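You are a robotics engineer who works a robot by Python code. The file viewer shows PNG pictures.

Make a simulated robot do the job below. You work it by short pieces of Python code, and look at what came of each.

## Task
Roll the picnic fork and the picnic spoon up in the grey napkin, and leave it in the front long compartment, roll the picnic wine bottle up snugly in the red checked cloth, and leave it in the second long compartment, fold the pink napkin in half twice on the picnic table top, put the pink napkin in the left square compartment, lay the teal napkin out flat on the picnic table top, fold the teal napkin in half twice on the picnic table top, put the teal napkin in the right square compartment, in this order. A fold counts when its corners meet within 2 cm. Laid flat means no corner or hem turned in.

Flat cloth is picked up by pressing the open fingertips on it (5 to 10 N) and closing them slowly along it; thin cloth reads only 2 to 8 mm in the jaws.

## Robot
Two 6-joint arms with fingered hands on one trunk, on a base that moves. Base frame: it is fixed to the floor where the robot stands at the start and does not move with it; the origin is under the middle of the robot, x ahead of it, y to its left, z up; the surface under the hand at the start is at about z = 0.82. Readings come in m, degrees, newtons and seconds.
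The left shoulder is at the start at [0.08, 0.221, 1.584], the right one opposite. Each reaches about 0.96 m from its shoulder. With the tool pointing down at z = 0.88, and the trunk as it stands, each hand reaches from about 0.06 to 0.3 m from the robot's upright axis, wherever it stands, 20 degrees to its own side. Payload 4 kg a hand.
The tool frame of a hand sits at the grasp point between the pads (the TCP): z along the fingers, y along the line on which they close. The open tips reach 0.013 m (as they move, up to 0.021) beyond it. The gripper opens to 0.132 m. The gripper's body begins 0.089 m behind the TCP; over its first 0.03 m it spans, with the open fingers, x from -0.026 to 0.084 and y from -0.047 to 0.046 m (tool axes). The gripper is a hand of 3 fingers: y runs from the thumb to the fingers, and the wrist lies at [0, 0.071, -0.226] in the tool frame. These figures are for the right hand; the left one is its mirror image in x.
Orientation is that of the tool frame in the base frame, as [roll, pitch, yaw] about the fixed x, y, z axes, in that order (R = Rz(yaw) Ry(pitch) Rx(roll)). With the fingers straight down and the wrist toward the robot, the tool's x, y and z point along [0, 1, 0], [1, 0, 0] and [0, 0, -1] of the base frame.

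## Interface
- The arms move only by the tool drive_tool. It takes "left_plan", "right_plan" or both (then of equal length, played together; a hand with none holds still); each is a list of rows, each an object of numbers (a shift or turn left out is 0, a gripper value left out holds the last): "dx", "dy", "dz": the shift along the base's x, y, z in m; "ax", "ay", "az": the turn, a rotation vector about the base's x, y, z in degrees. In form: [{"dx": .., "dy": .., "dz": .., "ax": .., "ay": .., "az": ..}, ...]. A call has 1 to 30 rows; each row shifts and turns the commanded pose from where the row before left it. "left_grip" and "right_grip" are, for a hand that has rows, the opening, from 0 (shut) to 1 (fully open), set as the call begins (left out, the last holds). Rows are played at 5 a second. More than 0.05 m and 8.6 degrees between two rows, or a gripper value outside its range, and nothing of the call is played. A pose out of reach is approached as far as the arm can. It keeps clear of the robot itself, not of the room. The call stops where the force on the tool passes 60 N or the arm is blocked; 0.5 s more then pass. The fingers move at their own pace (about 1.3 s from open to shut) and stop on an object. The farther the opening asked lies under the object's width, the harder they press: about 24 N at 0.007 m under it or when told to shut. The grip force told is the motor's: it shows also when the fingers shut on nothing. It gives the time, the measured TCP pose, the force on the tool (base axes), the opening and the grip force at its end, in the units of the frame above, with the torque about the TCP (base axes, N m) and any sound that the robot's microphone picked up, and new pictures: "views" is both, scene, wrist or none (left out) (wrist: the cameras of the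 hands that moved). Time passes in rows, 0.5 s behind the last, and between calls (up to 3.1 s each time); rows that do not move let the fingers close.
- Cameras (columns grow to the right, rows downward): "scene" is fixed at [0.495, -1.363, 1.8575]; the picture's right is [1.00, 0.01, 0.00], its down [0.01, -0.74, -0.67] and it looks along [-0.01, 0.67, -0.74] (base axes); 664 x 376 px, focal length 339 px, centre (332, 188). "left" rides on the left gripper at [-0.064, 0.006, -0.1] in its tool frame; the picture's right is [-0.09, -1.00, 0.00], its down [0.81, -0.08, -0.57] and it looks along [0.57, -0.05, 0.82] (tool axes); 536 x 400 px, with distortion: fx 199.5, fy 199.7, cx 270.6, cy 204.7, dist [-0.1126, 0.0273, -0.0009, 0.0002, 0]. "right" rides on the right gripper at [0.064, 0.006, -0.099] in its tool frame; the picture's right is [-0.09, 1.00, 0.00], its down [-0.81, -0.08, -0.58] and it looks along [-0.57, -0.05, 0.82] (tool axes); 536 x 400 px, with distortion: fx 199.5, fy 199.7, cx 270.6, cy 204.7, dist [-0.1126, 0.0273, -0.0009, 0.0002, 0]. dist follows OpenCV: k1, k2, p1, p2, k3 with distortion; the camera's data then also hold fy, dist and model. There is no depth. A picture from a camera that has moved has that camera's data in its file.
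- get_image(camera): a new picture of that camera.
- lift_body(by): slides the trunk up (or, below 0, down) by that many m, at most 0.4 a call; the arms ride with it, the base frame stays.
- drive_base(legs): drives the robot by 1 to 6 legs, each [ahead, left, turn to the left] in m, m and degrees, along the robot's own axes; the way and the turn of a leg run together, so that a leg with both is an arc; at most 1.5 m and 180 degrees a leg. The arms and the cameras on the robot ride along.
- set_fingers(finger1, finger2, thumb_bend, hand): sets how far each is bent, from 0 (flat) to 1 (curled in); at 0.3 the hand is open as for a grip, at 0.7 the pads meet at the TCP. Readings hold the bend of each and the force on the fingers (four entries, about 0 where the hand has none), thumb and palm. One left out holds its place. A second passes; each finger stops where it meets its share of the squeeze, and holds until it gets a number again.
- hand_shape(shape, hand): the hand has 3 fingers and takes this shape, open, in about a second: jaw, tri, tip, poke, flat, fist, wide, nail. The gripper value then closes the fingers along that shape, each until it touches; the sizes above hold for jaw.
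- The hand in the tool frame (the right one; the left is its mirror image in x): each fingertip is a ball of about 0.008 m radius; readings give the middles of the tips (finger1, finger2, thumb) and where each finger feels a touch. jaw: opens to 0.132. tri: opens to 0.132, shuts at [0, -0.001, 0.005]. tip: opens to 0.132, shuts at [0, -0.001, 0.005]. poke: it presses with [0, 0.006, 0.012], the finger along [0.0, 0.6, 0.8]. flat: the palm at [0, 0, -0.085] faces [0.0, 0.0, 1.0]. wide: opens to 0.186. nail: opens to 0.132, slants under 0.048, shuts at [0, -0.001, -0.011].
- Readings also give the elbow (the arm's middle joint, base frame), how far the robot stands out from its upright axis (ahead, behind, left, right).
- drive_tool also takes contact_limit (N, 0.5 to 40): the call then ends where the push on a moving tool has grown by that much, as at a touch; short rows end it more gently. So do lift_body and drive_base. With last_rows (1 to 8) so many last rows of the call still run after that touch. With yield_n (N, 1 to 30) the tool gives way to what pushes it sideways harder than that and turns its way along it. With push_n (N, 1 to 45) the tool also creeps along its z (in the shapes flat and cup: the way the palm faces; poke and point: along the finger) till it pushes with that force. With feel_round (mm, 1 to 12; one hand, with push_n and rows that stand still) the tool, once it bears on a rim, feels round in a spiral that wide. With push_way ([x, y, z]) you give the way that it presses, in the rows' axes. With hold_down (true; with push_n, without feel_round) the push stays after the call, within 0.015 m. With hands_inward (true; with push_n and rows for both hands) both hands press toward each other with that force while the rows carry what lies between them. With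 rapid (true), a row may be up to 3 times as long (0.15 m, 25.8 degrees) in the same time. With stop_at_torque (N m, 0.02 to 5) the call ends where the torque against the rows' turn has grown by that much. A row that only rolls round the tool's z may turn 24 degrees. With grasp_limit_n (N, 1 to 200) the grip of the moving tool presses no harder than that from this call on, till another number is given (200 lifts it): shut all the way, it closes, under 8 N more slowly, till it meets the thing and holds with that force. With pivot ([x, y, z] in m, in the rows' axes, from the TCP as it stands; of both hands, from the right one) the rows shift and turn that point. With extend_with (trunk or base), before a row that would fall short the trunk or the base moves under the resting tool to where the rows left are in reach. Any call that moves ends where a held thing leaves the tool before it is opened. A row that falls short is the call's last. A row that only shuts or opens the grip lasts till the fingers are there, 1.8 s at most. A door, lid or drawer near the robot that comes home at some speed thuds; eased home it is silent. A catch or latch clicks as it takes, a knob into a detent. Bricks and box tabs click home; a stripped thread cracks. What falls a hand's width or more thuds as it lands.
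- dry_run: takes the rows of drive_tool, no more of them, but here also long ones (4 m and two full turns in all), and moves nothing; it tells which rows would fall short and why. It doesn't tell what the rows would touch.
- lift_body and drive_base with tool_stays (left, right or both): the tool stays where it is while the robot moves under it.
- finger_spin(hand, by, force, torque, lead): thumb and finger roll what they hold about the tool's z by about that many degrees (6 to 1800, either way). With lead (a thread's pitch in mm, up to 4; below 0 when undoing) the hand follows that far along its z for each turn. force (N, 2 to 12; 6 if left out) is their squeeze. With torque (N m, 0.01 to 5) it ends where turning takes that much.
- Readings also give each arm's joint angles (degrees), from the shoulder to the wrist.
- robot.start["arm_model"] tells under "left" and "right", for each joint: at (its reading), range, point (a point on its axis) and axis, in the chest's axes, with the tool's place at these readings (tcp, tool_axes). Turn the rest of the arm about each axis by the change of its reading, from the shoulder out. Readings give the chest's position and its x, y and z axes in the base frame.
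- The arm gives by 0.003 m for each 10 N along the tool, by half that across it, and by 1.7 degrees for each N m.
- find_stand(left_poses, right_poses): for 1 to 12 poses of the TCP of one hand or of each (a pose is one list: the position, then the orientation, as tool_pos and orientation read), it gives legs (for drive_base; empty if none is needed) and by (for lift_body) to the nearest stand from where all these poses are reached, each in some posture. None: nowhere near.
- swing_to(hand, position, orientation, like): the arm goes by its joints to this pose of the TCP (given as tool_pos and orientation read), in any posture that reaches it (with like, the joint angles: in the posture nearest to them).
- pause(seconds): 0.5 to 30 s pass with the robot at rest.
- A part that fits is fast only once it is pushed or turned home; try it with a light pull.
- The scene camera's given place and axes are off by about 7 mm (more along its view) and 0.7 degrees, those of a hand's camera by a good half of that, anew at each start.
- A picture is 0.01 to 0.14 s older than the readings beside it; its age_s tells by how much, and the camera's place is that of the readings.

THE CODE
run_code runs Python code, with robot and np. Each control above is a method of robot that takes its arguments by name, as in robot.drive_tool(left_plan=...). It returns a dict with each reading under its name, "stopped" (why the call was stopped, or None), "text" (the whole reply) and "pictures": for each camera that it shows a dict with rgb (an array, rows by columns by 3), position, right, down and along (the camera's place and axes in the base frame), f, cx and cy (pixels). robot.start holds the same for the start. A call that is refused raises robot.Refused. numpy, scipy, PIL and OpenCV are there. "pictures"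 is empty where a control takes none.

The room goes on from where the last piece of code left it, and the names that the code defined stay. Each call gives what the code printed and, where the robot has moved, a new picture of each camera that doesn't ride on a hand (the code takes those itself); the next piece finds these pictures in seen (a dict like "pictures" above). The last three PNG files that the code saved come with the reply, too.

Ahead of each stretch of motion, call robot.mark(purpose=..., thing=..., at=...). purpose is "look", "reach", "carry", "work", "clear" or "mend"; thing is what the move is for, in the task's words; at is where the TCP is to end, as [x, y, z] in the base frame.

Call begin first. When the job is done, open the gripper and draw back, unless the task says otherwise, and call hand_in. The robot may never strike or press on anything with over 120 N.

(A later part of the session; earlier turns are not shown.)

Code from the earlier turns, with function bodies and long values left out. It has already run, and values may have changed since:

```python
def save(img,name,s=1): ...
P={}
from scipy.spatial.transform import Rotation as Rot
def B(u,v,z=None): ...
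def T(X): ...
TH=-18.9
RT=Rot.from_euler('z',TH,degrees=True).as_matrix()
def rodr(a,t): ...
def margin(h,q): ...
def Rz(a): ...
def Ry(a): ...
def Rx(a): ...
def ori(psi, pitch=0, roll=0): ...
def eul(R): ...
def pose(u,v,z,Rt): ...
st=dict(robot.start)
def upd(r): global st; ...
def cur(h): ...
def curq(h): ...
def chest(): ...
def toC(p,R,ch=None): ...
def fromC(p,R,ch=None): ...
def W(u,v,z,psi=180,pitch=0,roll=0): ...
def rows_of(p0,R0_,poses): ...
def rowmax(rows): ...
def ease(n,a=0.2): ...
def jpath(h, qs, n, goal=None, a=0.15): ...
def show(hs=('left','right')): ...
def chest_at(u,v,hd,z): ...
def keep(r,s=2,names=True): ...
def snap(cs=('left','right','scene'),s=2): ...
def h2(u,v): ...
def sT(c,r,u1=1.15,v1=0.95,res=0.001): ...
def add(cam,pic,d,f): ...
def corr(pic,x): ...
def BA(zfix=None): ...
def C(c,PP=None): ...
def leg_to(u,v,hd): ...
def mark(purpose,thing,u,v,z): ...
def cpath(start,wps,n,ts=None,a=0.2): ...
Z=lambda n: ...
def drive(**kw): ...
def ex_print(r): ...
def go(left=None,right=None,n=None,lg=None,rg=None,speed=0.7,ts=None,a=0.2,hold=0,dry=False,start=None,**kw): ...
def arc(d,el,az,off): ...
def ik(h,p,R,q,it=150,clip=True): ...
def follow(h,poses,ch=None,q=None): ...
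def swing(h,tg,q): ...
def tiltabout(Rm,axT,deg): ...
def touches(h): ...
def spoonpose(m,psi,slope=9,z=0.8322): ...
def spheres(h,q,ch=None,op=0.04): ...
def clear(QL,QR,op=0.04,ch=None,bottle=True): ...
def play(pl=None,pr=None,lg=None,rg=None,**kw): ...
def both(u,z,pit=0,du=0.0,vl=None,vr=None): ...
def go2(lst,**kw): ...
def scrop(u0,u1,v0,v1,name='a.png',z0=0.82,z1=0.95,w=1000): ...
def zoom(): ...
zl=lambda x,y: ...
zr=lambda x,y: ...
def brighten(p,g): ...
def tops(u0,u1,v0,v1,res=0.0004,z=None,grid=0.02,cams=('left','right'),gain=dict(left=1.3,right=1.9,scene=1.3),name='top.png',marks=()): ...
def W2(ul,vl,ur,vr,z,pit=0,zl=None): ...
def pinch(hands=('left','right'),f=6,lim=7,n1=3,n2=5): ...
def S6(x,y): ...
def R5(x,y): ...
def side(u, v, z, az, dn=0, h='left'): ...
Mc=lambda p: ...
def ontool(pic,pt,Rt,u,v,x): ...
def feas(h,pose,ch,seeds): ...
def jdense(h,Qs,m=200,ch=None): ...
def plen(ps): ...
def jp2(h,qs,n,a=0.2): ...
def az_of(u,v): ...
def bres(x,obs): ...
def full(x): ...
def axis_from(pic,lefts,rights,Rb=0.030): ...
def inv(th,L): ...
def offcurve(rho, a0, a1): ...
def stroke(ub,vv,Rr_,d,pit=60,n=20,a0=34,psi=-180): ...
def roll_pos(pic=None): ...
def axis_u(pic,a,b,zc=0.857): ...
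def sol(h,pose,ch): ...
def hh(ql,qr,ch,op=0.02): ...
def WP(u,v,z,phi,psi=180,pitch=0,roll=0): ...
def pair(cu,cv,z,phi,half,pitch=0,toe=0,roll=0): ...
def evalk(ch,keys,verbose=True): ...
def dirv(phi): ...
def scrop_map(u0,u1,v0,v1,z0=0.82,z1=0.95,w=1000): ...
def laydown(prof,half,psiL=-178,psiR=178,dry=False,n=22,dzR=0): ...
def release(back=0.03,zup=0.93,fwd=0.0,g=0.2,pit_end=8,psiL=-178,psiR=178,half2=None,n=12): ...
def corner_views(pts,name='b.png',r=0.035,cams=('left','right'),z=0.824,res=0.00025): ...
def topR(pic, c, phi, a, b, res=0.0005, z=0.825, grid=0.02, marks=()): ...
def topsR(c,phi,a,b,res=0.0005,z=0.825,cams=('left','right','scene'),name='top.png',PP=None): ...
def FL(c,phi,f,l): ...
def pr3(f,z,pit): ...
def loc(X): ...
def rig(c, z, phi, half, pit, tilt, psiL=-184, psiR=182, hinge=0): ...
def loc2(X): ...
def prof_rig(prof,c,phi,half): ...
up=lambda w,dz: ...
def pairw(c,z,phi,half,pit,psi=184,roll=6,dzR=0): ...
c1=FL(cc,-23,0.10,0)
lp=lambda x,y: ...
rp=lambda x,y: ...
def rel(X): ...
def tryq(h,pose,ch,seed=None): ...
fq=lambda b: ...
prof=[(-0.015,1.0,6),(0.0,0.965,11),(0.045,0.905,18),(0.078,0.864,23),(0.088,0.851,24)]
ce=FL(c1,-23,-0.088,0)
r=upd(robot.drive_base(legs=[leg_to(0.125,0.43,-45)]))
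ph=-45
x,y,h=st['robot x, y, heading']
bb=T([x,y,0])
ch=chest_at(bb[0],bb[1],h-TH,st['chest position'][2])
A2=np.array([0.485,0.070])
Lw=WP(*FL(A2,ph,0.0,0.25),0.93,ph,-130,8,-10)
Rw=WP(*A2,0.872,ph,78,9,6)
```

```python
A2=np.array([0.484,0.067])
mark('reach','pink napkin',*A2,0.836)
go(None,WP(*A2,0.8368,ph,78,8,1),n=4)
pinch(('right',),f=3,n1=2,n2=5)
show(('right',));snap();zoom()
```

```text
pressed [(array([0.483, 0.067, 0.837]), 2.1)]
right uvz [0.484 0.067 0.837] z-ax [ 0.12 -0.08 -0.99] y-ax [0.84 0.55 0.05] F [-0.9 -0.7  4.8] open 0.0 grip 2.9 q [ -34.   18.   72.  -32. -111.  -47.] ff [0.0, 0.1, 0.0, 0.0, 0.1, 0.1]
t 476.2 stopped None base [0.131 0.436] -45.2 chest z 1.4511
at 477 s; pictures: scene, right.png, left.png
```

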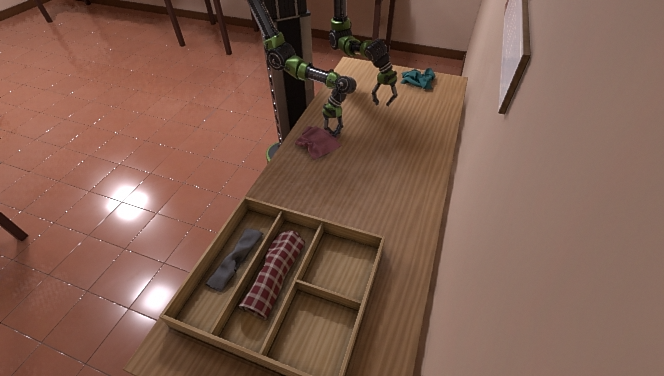

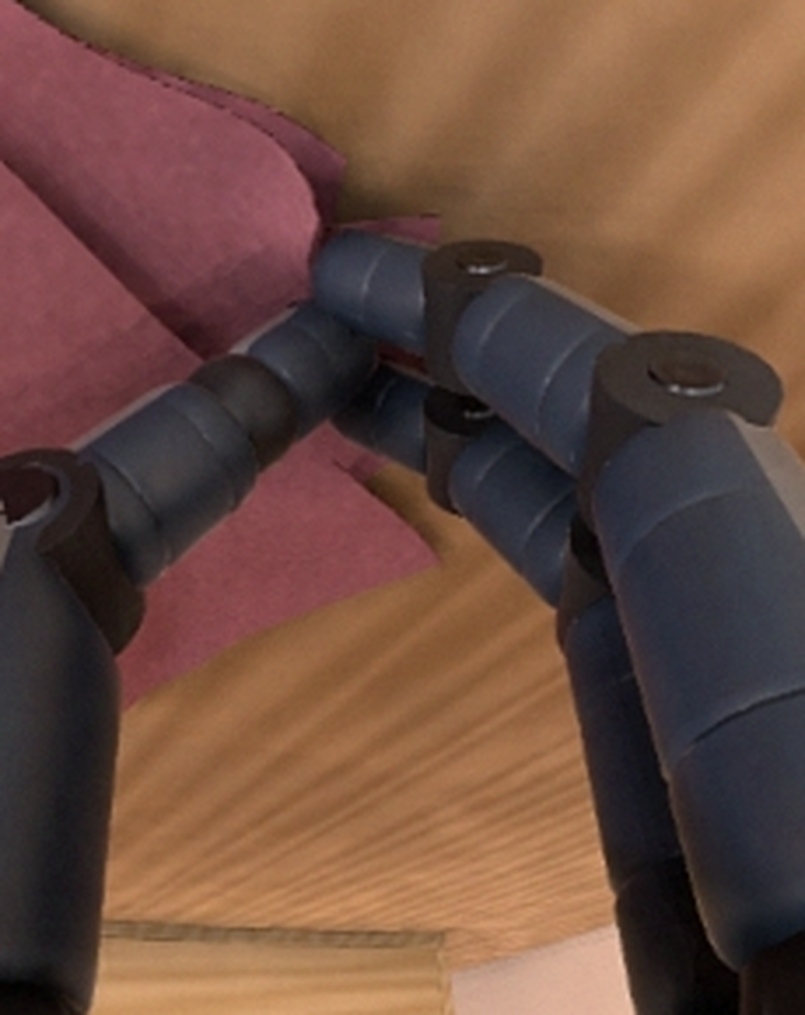

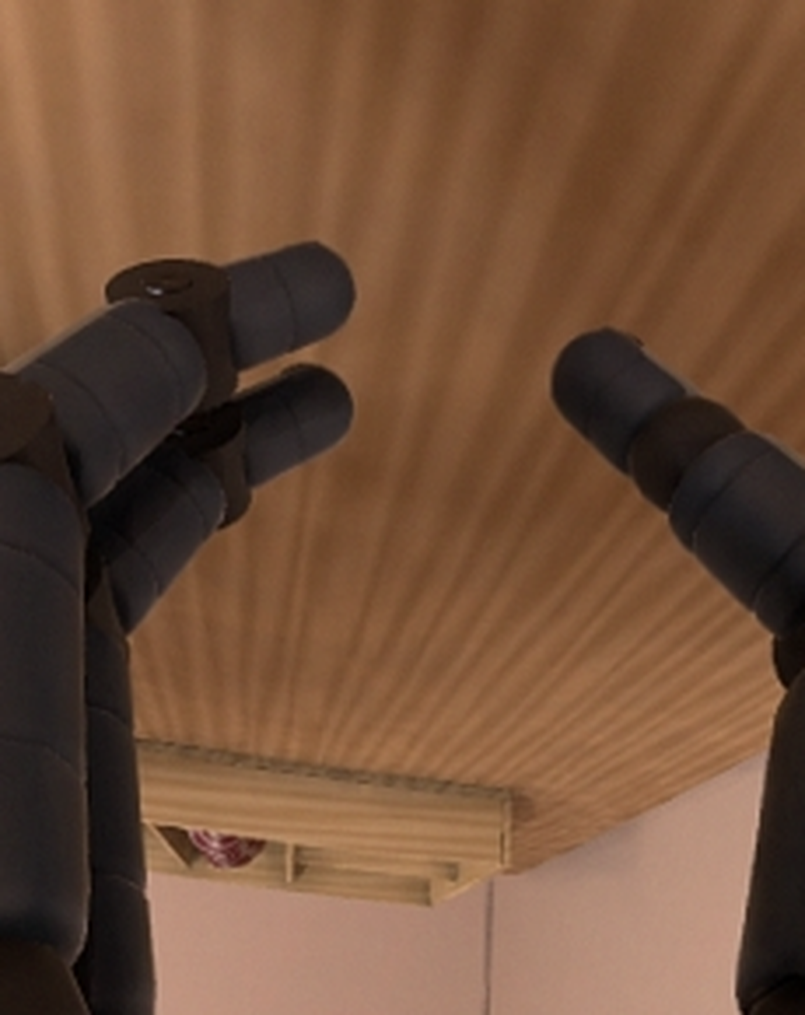

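```python
A3=np.array([0.456,0.079])
for Rp,psiR,rl in(((0.39,-0.035,0.93),150,15),((0.385,-0.045,0.92),165,20),((0.37,-0.03,0.93),165,25)):
  for psiL,ro in((-115,-5),(-130,-5),(-130,-12)):
    print(Rp,psiR,psiL,ro,end='');evalk(ch,[(WP(*A3,0.837,ph,psiL,3,ro),WP(*Rp,ph,psiR,8,rl))])
```

```text
(0.39, -0.035, 0.93) 150 -115 -5     [-39, 12, 79, -37, -96, -77] [-8, -4, 112, -14, -68, -134] hh 0.017
(0.39, -0.035, 0.93) 150 -130 -5     [-39, 9, 83, -38, -87, -88] [-8, -4, 112, -14, -68, -134] hh 0.025
(0.39, -0.035, 0.93) 150 -130 -12     [-36, 7, 87, -32, -83, -89] [-8, -4, 112, -14, -68, -134] hh 0.047
(0.385, -0.045, 0.92) 165 -115 -5     [-39, 12, 79, -37, -96, -77] [-1, -6, 111, 4, -59, -156] hh 0.046
(0.385, -0.045, 0.92) 165 -130 -5     [-39, 9, 83, -38, -87, -88] [-1, -6, 111, 4, -59, -156] hh 0.055
(0.385, -0.045, 0.92) 165 -130 -12     [-36, 7, 87, -32, -83, -89] [-1, -6, 111, 4, -59, -156] hh 0.081
(0.37, -0.03, 0.93) 165 -115 -5     [-39, 12, 79, -37, -96, -77] [2, -9, 114, 11, -60, -158] hh 0.046
(0.37, -0.03, 0.93) 165 -130 -5     [-39, 9, 83, -38, -87, -88] [2, -9, 114, 11, -60, -158] hh 0.060
(0.37, -0.03, 0.93) 165 -130 -12     [-36, 7, 87, -32, -83, -89] [2, -9, 114, 11, -60, -158] hh 0.079
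at 477 s; pictures: none, as the robot has not moved
```

```python
mark('mend','pink napkin',0.395,-0.035,0.93)
wr=[WP(0.474,0.056,0.872,ph,92,9,5),WP(0.44,0.015,0.915,ph,122,9,11),WP(0.395,-0.035,0.93,ph,155,8,17)]
wl=[WP(*FL(A3,ph,0,0.23),0.93,ph,-130,8,-10),WP(*FL(A3,ph,0,0.15),0.92,ph,-128,6,-10),WP(*FL(A3,ph,0,0.02),0.885,ph,-125,4,-9)]
evalk(ch,list(zip(wl,wr)))
go(wl,wr,n=14,rg=0,lg=0.22,grasp_limit_n=14,ts=[0,1,2,3.3])
show();snap();zoom()
tops(0.29,0.61,-0.17,0.17,res=0.0005,z=0.825,cams=('left','scene'),name='top.png')
```

```text
[-5, -7, 117, -25, -79, -121] [-32, 13, 84, -36, -106, -64] hh 0.072
     [-18, -4, 112, -30, -86, -109] [-24, 3, 103, -33, -89, -97] hh 0.059
     [-35, 7, 95, -35, -93, -91] [-7, -4, 112, -9, -65, -140] hh 0.042
left uvz [0.468 0.094 0.885] z-ax [-0.06 -0.16 -0.99] y-ax [-0.98 -0.17  0.09] F [-0.4 -0.   0.1] open 0.0282 grip 0.0 q [-35.   6.  96. -35. -93. -91.] ff [0.0, 0.1, 0.0, 0.0, 0.1, 0.1]
right uvz [ 0.395 -0.034  0.929] z-ax [ 0.3   0.1  -0.95] y-ax [-0.31  0.95  0.  ] F [-0.3  0.3  1. ] open 0.0 grip 14.4 q [  -7.   -5.  113.  -10.  -66. -139.] ff [0.1, 0.1, 0.1, 0.1, 0.0, 0.1]
t 480.9 stopped None base [0.131 0.436] -45.2 chest z 1.4502
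at 483 s; pictures: scene, right.png, left.png, top.png
```

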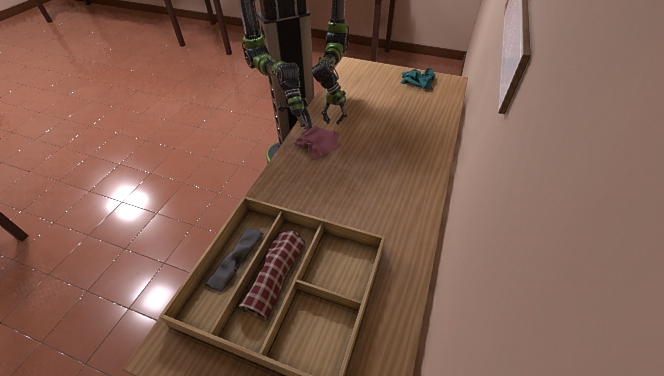

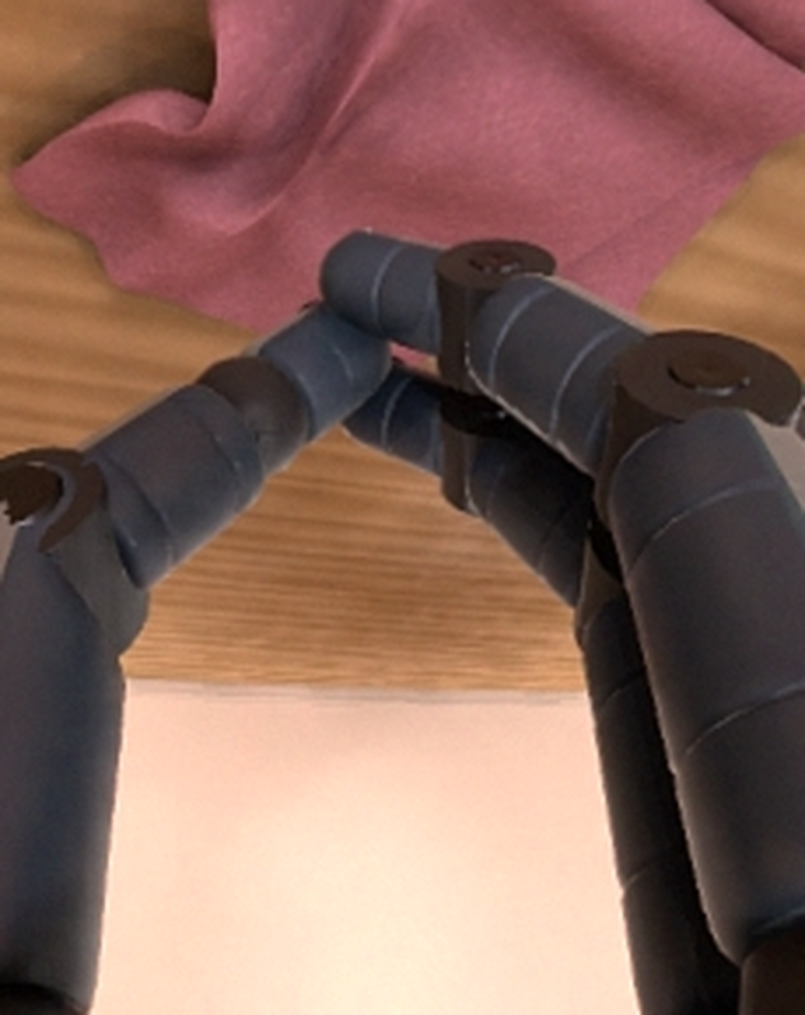

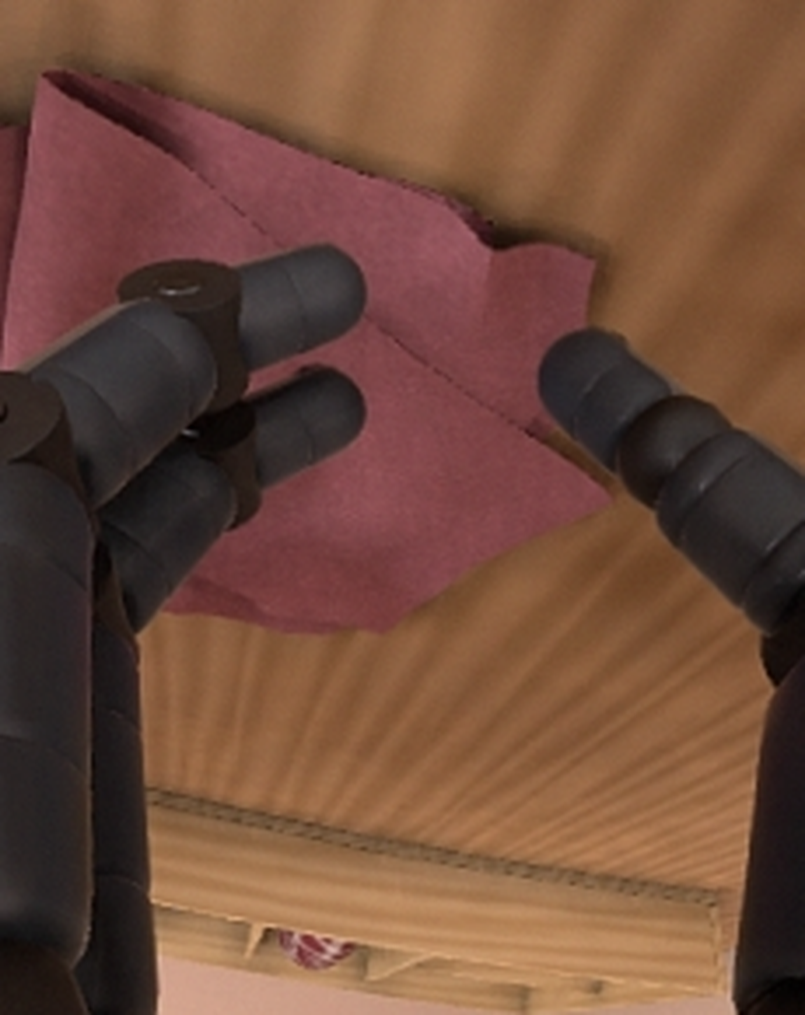

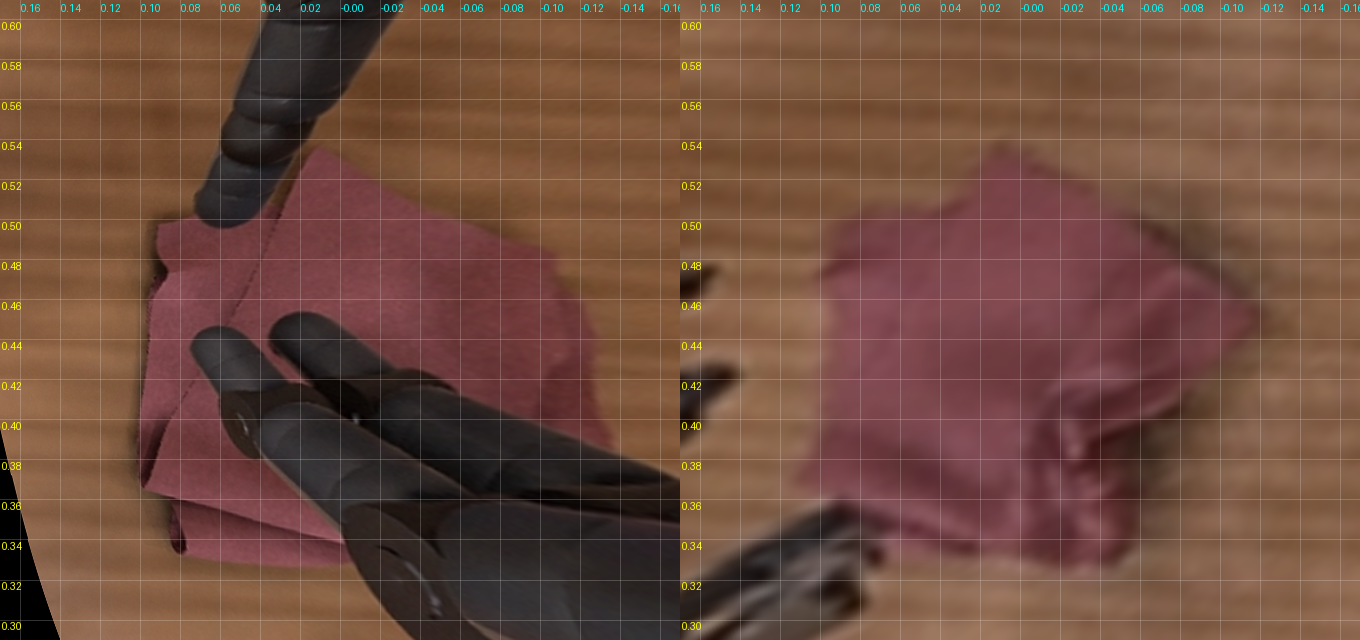

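```python
snap();show()
corner_views([(0.475,0.075)],r=0.05,cams=('left',),z=0.827,res=0.00015)
for cz in(1.45,1.50):
  ch=chest_at(0.131,0.436,-45.2,cz)
  for psi,pit,roll in((80,10,-4),(85,10,-4),(90,8,-3),(90,12,-3),(95,8,-3),(100,6,-3)):
    w=WP(0.485,0.078,0.837,ph,psi,pit,roll);Rt=RT.T@w[1]
    print(cz,psi,pit,roll,'x_z %.2f y_z %.2f'%(Rt[2,0],Rt[2,1]),fq(tryq('right',w,ch)))
ch=chest_at(0.131,0.436,-45.2,1.45)
```

```text
left uvz [0.468 0.094 0.885] z-ax [-0.06 -0.16 -0.99] y-ax [-0.98 -0.17  0.09] F [-0.4 -0.   0.1] open 0.0282 grip 0.0 q [-35.   6.  96. -35. -93. -91.] ff [0.0, 0.1, 0.0, 0.0, 0.1, 0.1]
right uvz [ 0.395 -0.034  0.929] z-ax [ 0.3   0.1  -0.95] y-ax [-0.31  0.95  0.  ] F [-0.3  0.3  1. ] open 0.0 grip 14.4 q [  -7.   -5.  113.  -10.  -66. -139.] ff [0.1, 0.1, 0.1, 0.1, 0.0, 0.1]
t 480.9 stopped None base [0.131 0.436] -45.2 chest z 1.4502
1.45 80 10 -4 x_z -0.18 y_z -0.04 [-38, 19, 68, -37, -111, -46]
1.45 85 10 -4 x_z -0.18 y_z -0.05 [-38, 18, 69, -39, -109, -50]
1.45 90 8 -3 x_z -0.14 y_z -0.05 [-38, 18, 70, -39, -108, -56]
1.45 90 12 -3 x_z -0.21 y_z -0.05 [-39, 16, 72, -41, -106, -53]
1.45 95 8 -3 x_z -0.13 y_z -0.06 [-38, 17, 71, -41, -105, -60]
1.45 100 6 -3 x_z -0.09 y_z -0.07 [-38, 17, 71, -42, -104, -65]
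1.5 80 10 -4 x_z -0.18 y_z -0.04 [-38, 21, 56, -35, -104, -40]
1.5 85 10 -4 x_z -0.18 y_z -0.05 [-38, 21, 57, -37, -102, -44]
1.5 90 8 -3 x_z -0.14 y_z -0.05 [-38, 20, 58, -38, -100, -49]
1.5 90 12 -3 x_z -0.21 y_z -0.05 [-39, 18, 61, -40, -99, -47]
1.5 95 8 -3 x_z -0.13 y_z -0.06 [-38, 19, 59, -40, -98, -53]
1.5 100 6 -3 x_z -0.09 y_z -0.07 [-38, 19, 59, -41, -97, -59]
at 486 s; pictures: left.png, right.png, b.png
```

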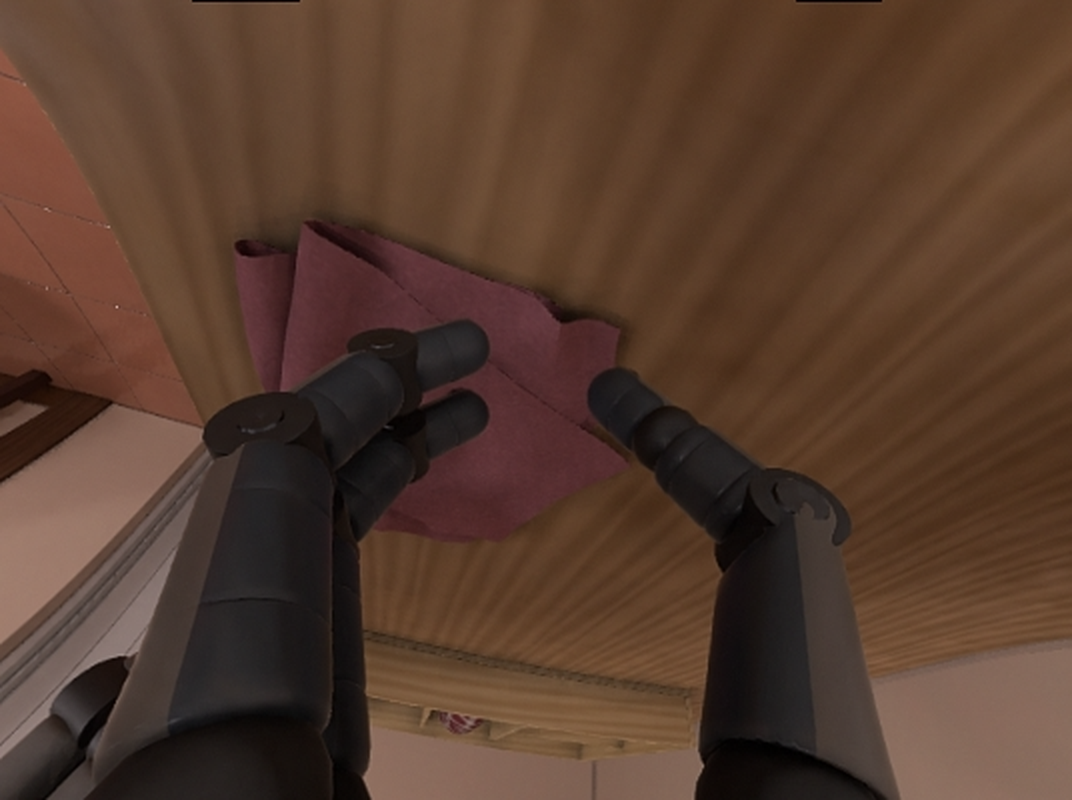

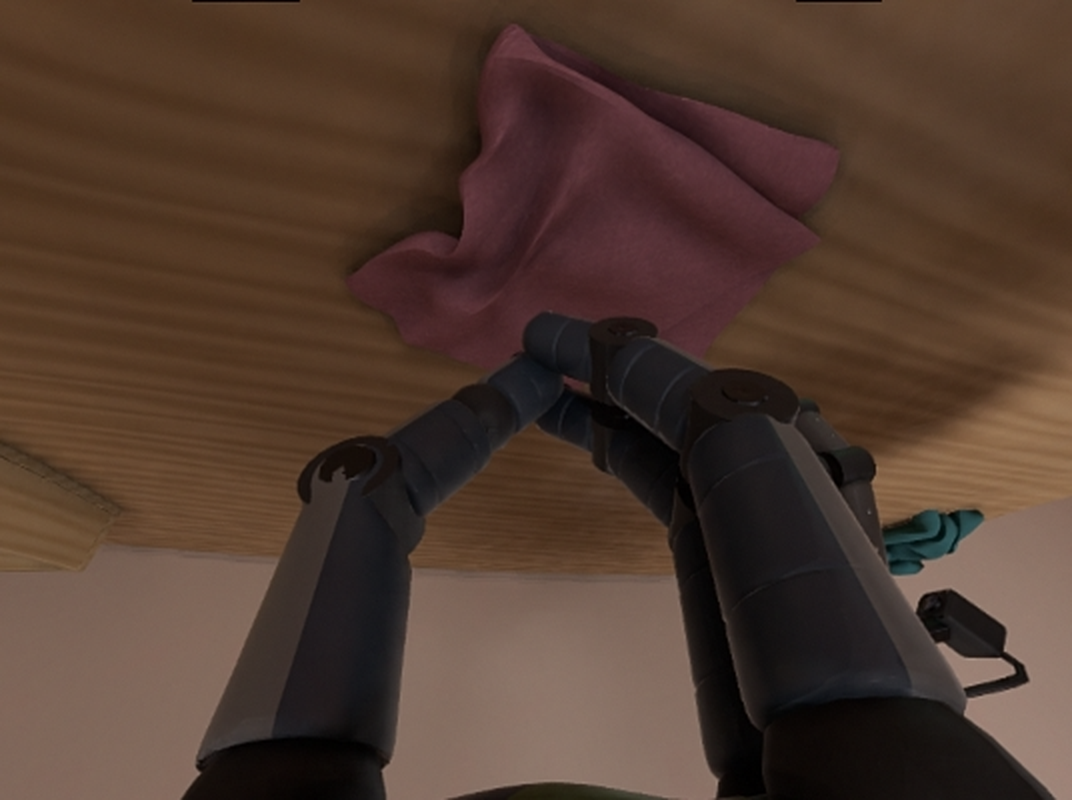

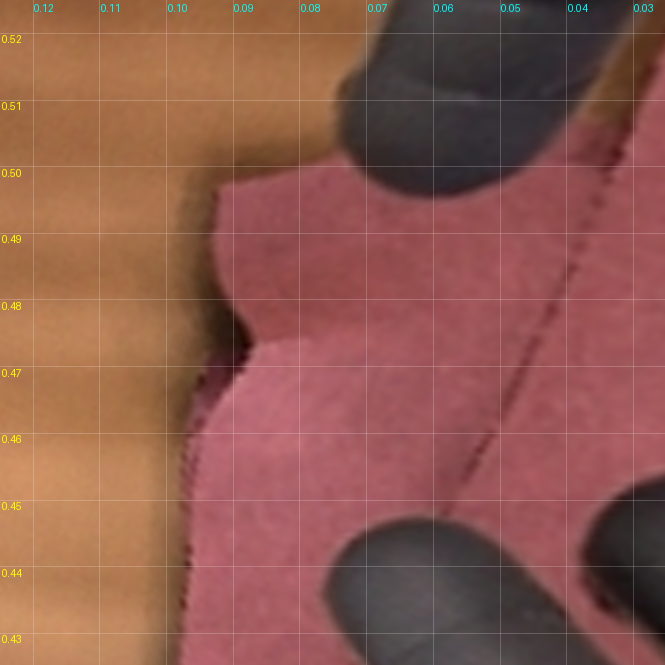

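```python
def WL(u,v,z,yaw,ty=0,tx=0):
    # thumb points to table direction yaw; ty>0: finger side raised; tx>0: tool +x side raised
    R=Rz(yaw)@ori(180)
    R=Rot.from_rotvec(R[:,0]*np.radians(-ty)).as_matrix()@R
    R=Rot.from_rotvec(R[:,1]*np.radians(tx)).as_matrix()@R
    return B(u,v,z),RT@R
w=WL(0,0,0,-150,5,3);print((RT.T@w[1]).round(2))
for cz in(1.45,1.48,1.51):
  ch=chest_at(0.131,0.436,-45.2,cz)
  for psi in(55,65,75,85):
    print(cz,psi,fq(tryq('right',WL(0.483,0.076,0.836,psi-180+ph,-2,-2),ch)),fq(tryq('right',WP(0.483,0.076,0.865,ph,psi+8,10,3),ch)))
```

```text
[[-0.5   0.86  0.05]
 [ 0.86  0.5   0.09]
 [ 0.05  0.09 -0.99]]
1.45 55 [-32, 27, 56, -20, -115, -27] X0.040 [-33, 18, 77, -24, -115, -35] X0.027
1.45 65 [-33, 26, 58, -26, -115, -37] X0.023 [-34, 16, 79, -30, -115, -44] X0.004
1.45 75 [-34, 24, 61, -31, -115, -46] X0.002 [-35, 15, 80, -34, -112, -53]
1.45 85 [-35, 22, 65, -35, -111, -55] [-36, 13, 82, -38, -107, -61]
1.48 55 [-32, 29, 47, -19, -115, -25] [-33, 18, 72, -23, -114, -33]
1.48 65 [-33, 28, 50, -24, -113, -34] [-34, 17, 73, -29, -111, -41]
1.48 75 [-34, 25, 54, -29, -110, -43] [-35, 15, 75, -33, -107, -50]
1.48 85 [-35, 23, 57, -34, -106, -52] [-36, 14, 77, -37, -103, -58]
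1.51 55 [-32, 33, 36, -18, -107, -22] [-33, 19, 65, -23, -109, -30]
1.51 65 [-33, 31, 40, -23, -106, -31] [-34, 18, 67, -28, -106, -39]
1.51 75 [-34, 28, 44, -28, -104, -40] [-35, 16, 68, -32, -103, -47]
1.51 85 [-35, 25, 49, -33, -101, -48] [-36, 15, 70, -36, -99, -55]
at 486 s; pictures: none, as the robot has not moved
```

```python
ch=chest_at(0.131,0.436,-45.2,1.45)
A2=np.array([0.481,0.0715])
Rf=WL(*A2,0.8375,81-180+ph,-3,-2)
wr=[WP(0.43,0.005,0.915,ph,130,8,10),WP(0.476,0.066,0.866,ph,92,8,2),Rf]
wl=[WP(*FL(A3,ph,0,0.15),0.92,ph,-127,6,-10),WP(*FL(A3,ph,0,0.225),0.925,ph,-130,8,-10),WP(*FL(A3,ph,0,0.235),0.925,ph,-130,8,-10)]
evalk(ch,list(zip(wl,wr)))
mark('mend','pink napkin',*A2,0.837)
go(wl,wr,n=15,rg=0.18,ts=[0,1.1,2.3,3.2])
show();snap();zoom()
```

```text
[-18, -3, 112, -30, -87, -108] [-22, 2, 105, -32, -84, -106] hh 0.073
     [-6, -7, 116, -25, -79, -120] [-34, 14, 81, -38, -108, -63] hh 0.050
     [-4, -7, 116, -24, -78, -122] [-34, 23, 63, -34, -113, -52] hh 0.062
right n 15 ik err 0.0 margin 1.3 maxdq 9.3 end [ -35.   23.   63.  -34. -114.  -52.]
left uvz [0.625 0.245 0.924] z-ax [-0.02 -0.22 -0.98] y-ax [-0.99 -0.09  0.05] F [ 0.3 -0.1  0.4] open 0.0282 grip 0.1 q [  -4.   -7.  116.  -24.  -78. -122.] ff [0.0, 0.0, 0.1, 0.0, 0.1, 0.0]
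right uvz [0.481 0.07  0.838] z-ax [-0.02 -0.06 -1.  ] y-ax [ 0.81  0.59 -0.05] F [0.2 0.4 0.4] open 0.0236 grip 0.1 q [ -35.   23.   64.  -34. -113.  -52.] ff [0.0, 0.0, 0.0, 0.0, 0.0, 0.0]
t 490.4 stopped None base [0.131 0.436] -45.2 chest z 1.4508
at 490 s; pictures: scene, right.png, left.png
```

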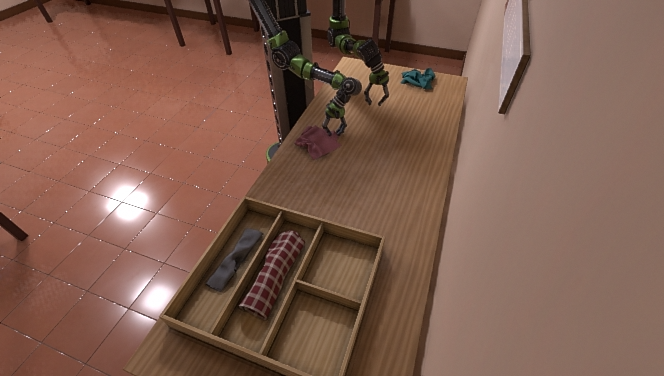

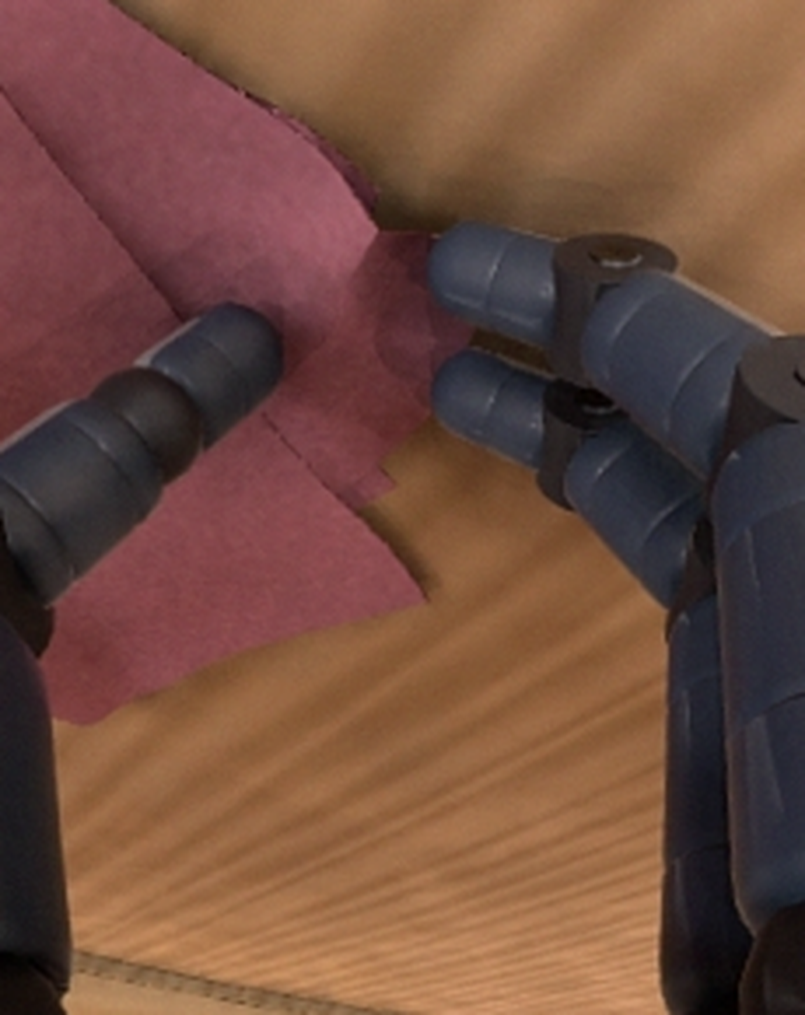

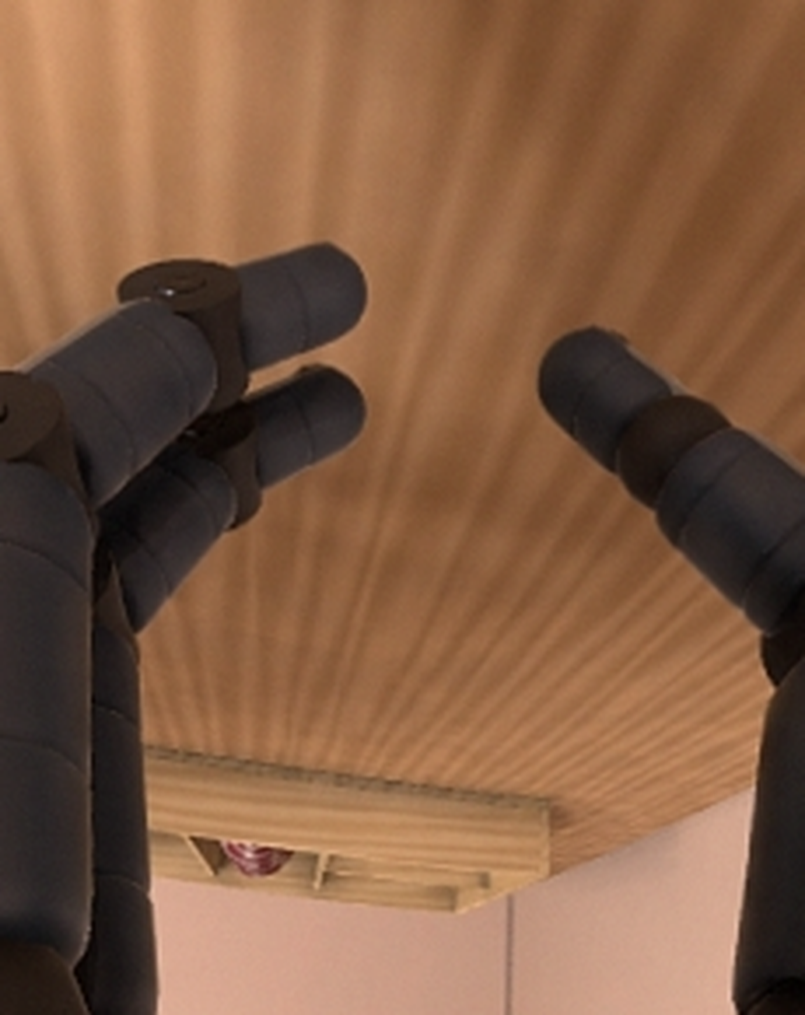

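```python
pinch(('right',),f=7,n1=3,n2=6)
show(('right',));snap(('right',));touches('right')
save(np.clip(P['right']['rgb'][120:260,200:360]*1.9,0,255).astype(np.uint8),'right.png',6)
```

```text
pressed [(array([0.482, 0.07 , 0.837]), 6.7)]
right uvz [0.483 0.071 0.836] z-ax [-0.01 -0.06 -1.  ] y-ax [ 0.81  0.59 -0.05] F [1.  0.8 7.6] open 0.0001 grip 6.9 q [ -35.   23.   63.  -34. -113.  -52.] ff [0.1, 0.0, 0.1, 0.0, 0.0, 0.1]
t 493.0 stopped None base [0.131 0.436] -45.2 chest z 1.4505
right tips [[0.0115, 0.0036, 0.0064], [-0.012, 0.0043, 0.0062], [-0.0001, -0.01, 0.0053]] touch None
at 493 s; pictures: scene, right.png
```

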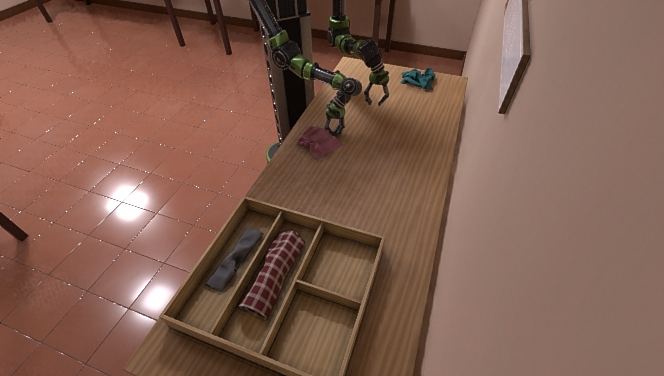

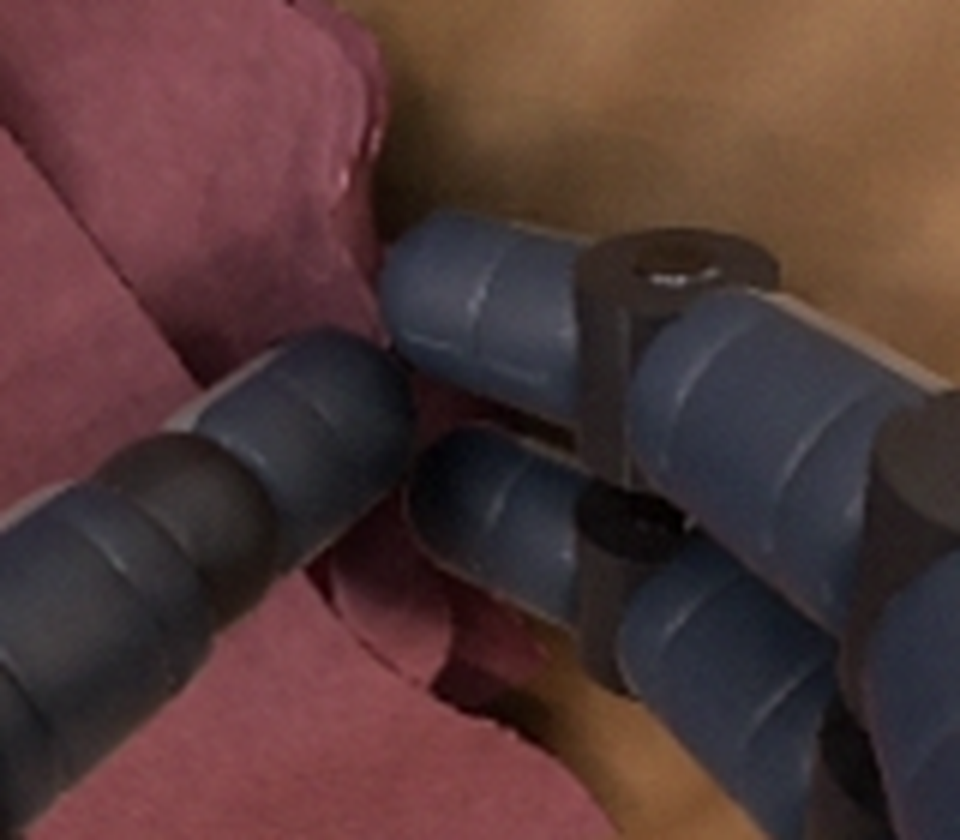

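```python
mark('mend','pink napkin',0.468,0.05,0.885)
go(None,[WP(0.479,0.067,0.852,ph,87,5,0),WP(0.468,0.05,0.885,ph,102,9,6)],n=6,rg=0,grasp_limit_n=14)
show(('right',));snap()
save(np.clip(P['right']['rgb'][60:300,150:400]*1.9,0,255).astype(np.uint8),'right.png',4)
scrop(0.30,0.56,-0.14,0.14,z1=0.9)
```

```text
right uvz [0.467 0.049 0.882] z-ax [ 0.17 -0.04 -0.98] y-ax [0.55 0.84 0.07] F [ 0.6  0.2 -1. ] open 0.0001 grip 13.8 q [ -32.   10.   90.  -38. -102.  -74.] ff [0.0, 0.0, 0.1, 0.0, 0.1, 0.0]
t 494.8 stopped None base [0.131 0.436] -45.2 chest z 1.4515
at 495 s; pictures: scene, left.png, right.png, a.png
```

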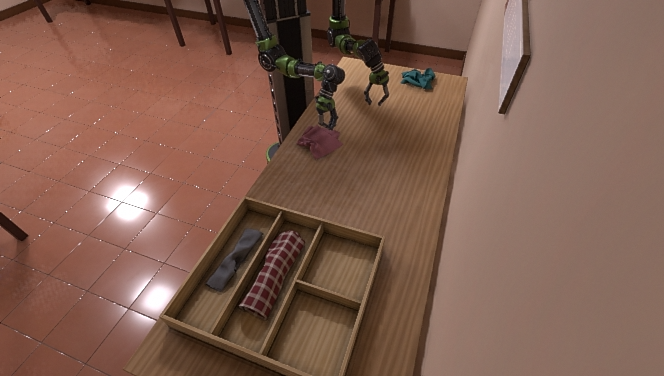

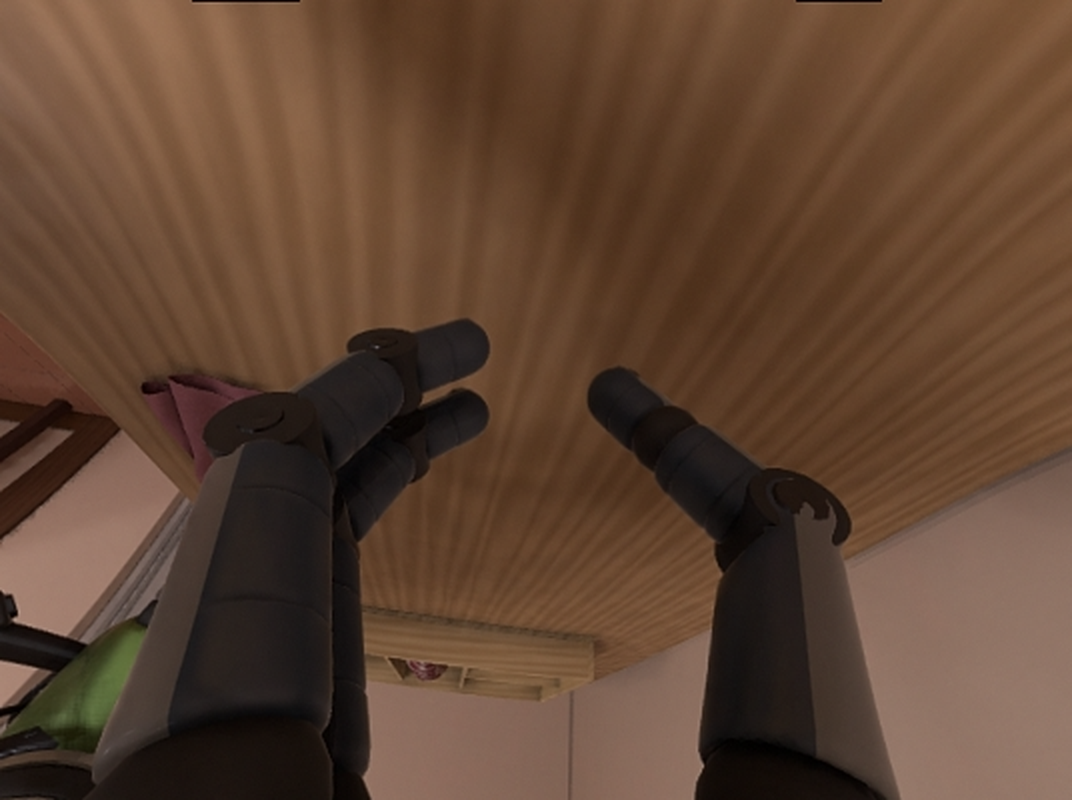

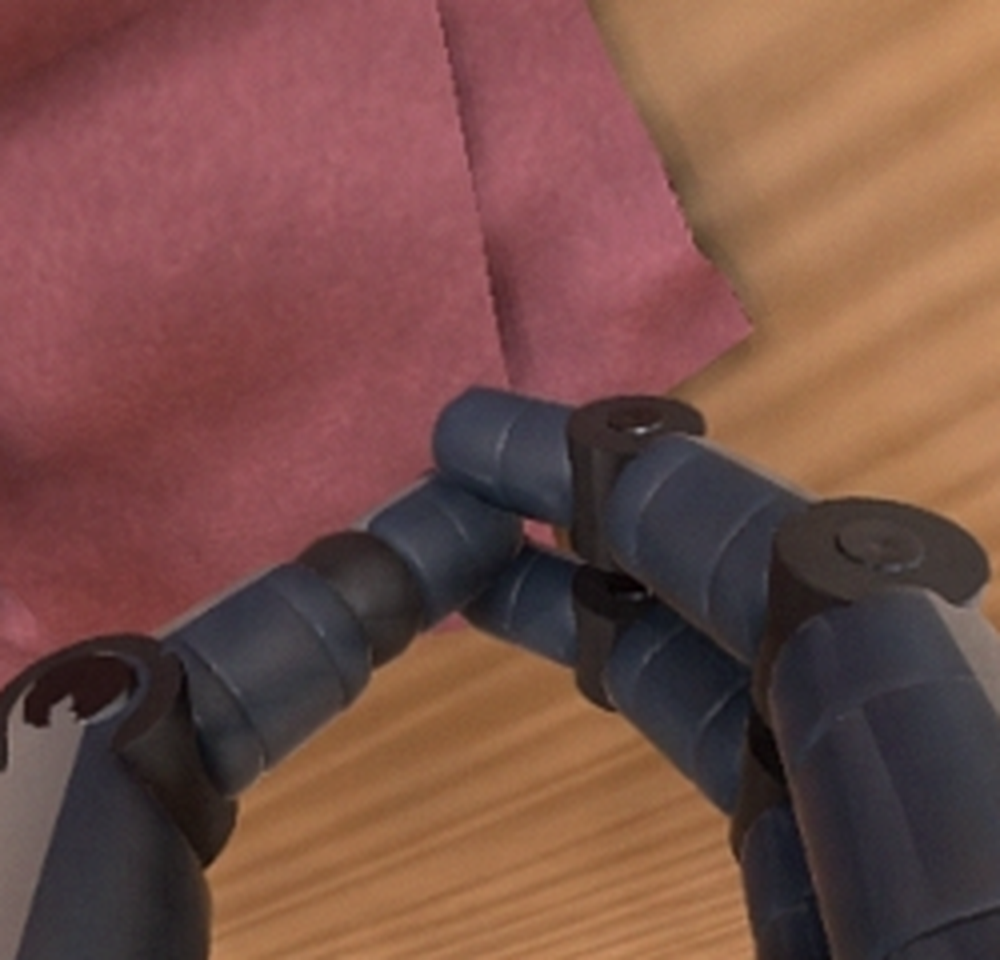

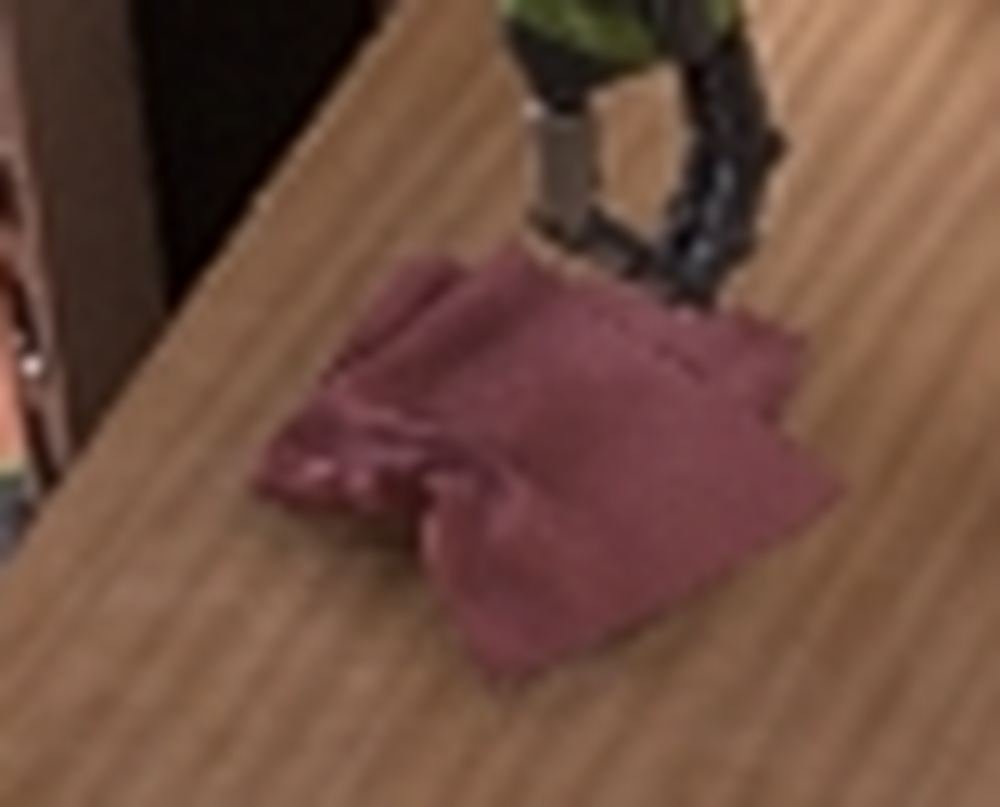

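```python
corner_views([(0.465,0.07)],r=0.06,cams=('right',),z=0.828,res=0.00015)
for cz in(1.50,1.52,1.54):
  ch=chest_at(0.131,0.436,-45.2,cz)
  for psi in(45,52,60):
    print(cz,psi,fq(tryq('right',WL(0.467,0.076,0.836,psi-180+ph,-1,-1),ch)),fq(tryq('right',WP(0.467,0.076,0.86,ph,psi+8,8,3),ch)))
```

```text
1.5 45 [-29, 28, 46, -12, -114, -16] [-31, 18, 68, -17, -114, -24]
1.5 52 [-30, 27, 48, -16, -113, -23] [-31, 17, 68, -21, -113, -30]
1.5 60 [-31, 26, 50, -21, -112, -30] [-32, 16, 69, -25, -110, -37]
1.52 45 [-29, 30, 39, -12, -109, -15] [-31, 19, 63, -16, -111, -23]
1.52 52 [-30, 29, 40, -16, -108, -21] [-31, 18, 64, -20, -109, -29]
1.52 60 [-31, 28, 43, -20, -107, -28] [-32, 17, 65, -25, -107, -35]
1.54 45 [-29, 35, 27, -11, -101, -14] [-31, 20, 58, -16, -107, -22]
1.54 52 [-30, 33, 30, -15, -101, -19] [-31, 19, 59, -20, -105, -27]
1.54 60 [-31, 31, 33, -19, -101, -26] [-32, 18, 60, -24, -103, -34]
at 495 s; pictures: b.png
```

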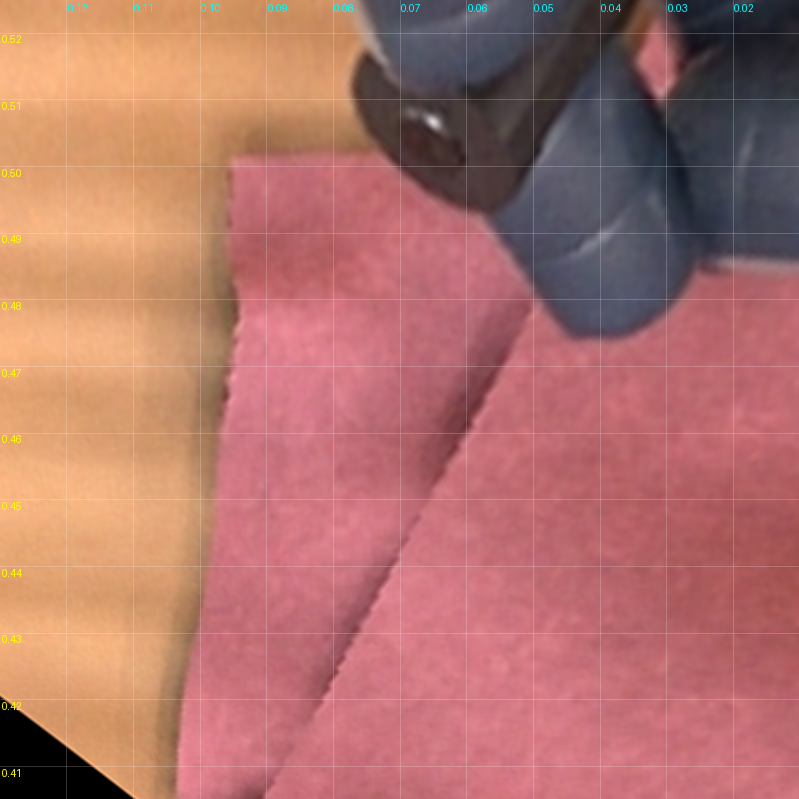

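```python
A2=np.array([0.468,0.080])
mark('mend','pink napkin',*A2,0.839)
ch=chest_at(0.131,0.436,-45.2,1.53)
Rf=WL(*A2,0.8395,46-180+ph,-5,0)
wr=[WP(0.468,0.072,0.868,ph,66,8,2),Rf]
print([fq(tryq('right',w,ch)) for w in wr])
r=upd(robot.lift_body(by=0.08,tool_stays='both'));print(r['stopped']);show()
go(None,wr,n=10,rg=0.265,ts=[0,1.4,2.4])
show(('right',));snap(('right',))
save(np.clip(P['right']['rgb'][110:270,190:370]*1.9,0,255).astype(np.uint8),'right.png',5.5)
corner_views([(0.465,0.07)],r=0.05,cams=('right',),z=0.826,res=0.00015)
```

```text
['[-32, 18, 63, -24, -107, -33]', '[-30, 43, 12, -11, -99, -13]']
None
left uvz [0.624 0.245 0.923] z-ax [-0.02 -0.22 -0.98] y-ax [-0.99 -0.09  0.05] F [ 0.4 -0.7 -0.2] open 0.0282 grip 0.0 q [  -4.   -9.  104.  -26.  -66. -116.] ff [0.0, 0.0, 0.0, 0.0, 0.0, 0.0]
right uvz [0.467 0.049 0.88 ] z-ax [ 0.18 -0.04 -0.98] y-ax [0.55 0.84 0.07] F [-0.1  0.3  0.1] open 0.0001 grip 14.2 q [-31.  11.  76. -37. -91. -66.] ff [0.0, 0.0, 0.0, 0.0, 0.1, 0.1]
t 496.5 stopped None base [0.131 0.436] -45.2 chest z 1.5285
right uvz [0.469 0.079 0.841] z-ax [-0.08 -0.   -1.  ] y-ax [ 1.    0.02 -0.08] F [ 0.3  0.  -0.9] open 0.0346 grip 0.1 q [ -30.   39.   22.  -12. -104.  -14.] ff [0.1, 0.0, 0.0, 0.0, 0.1, 0.0]
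t 499.1 stopped None base [0.131 0.436] -45.2 chest z 1.5302
at 499 s; pictures: scene, right.png, b.png
```

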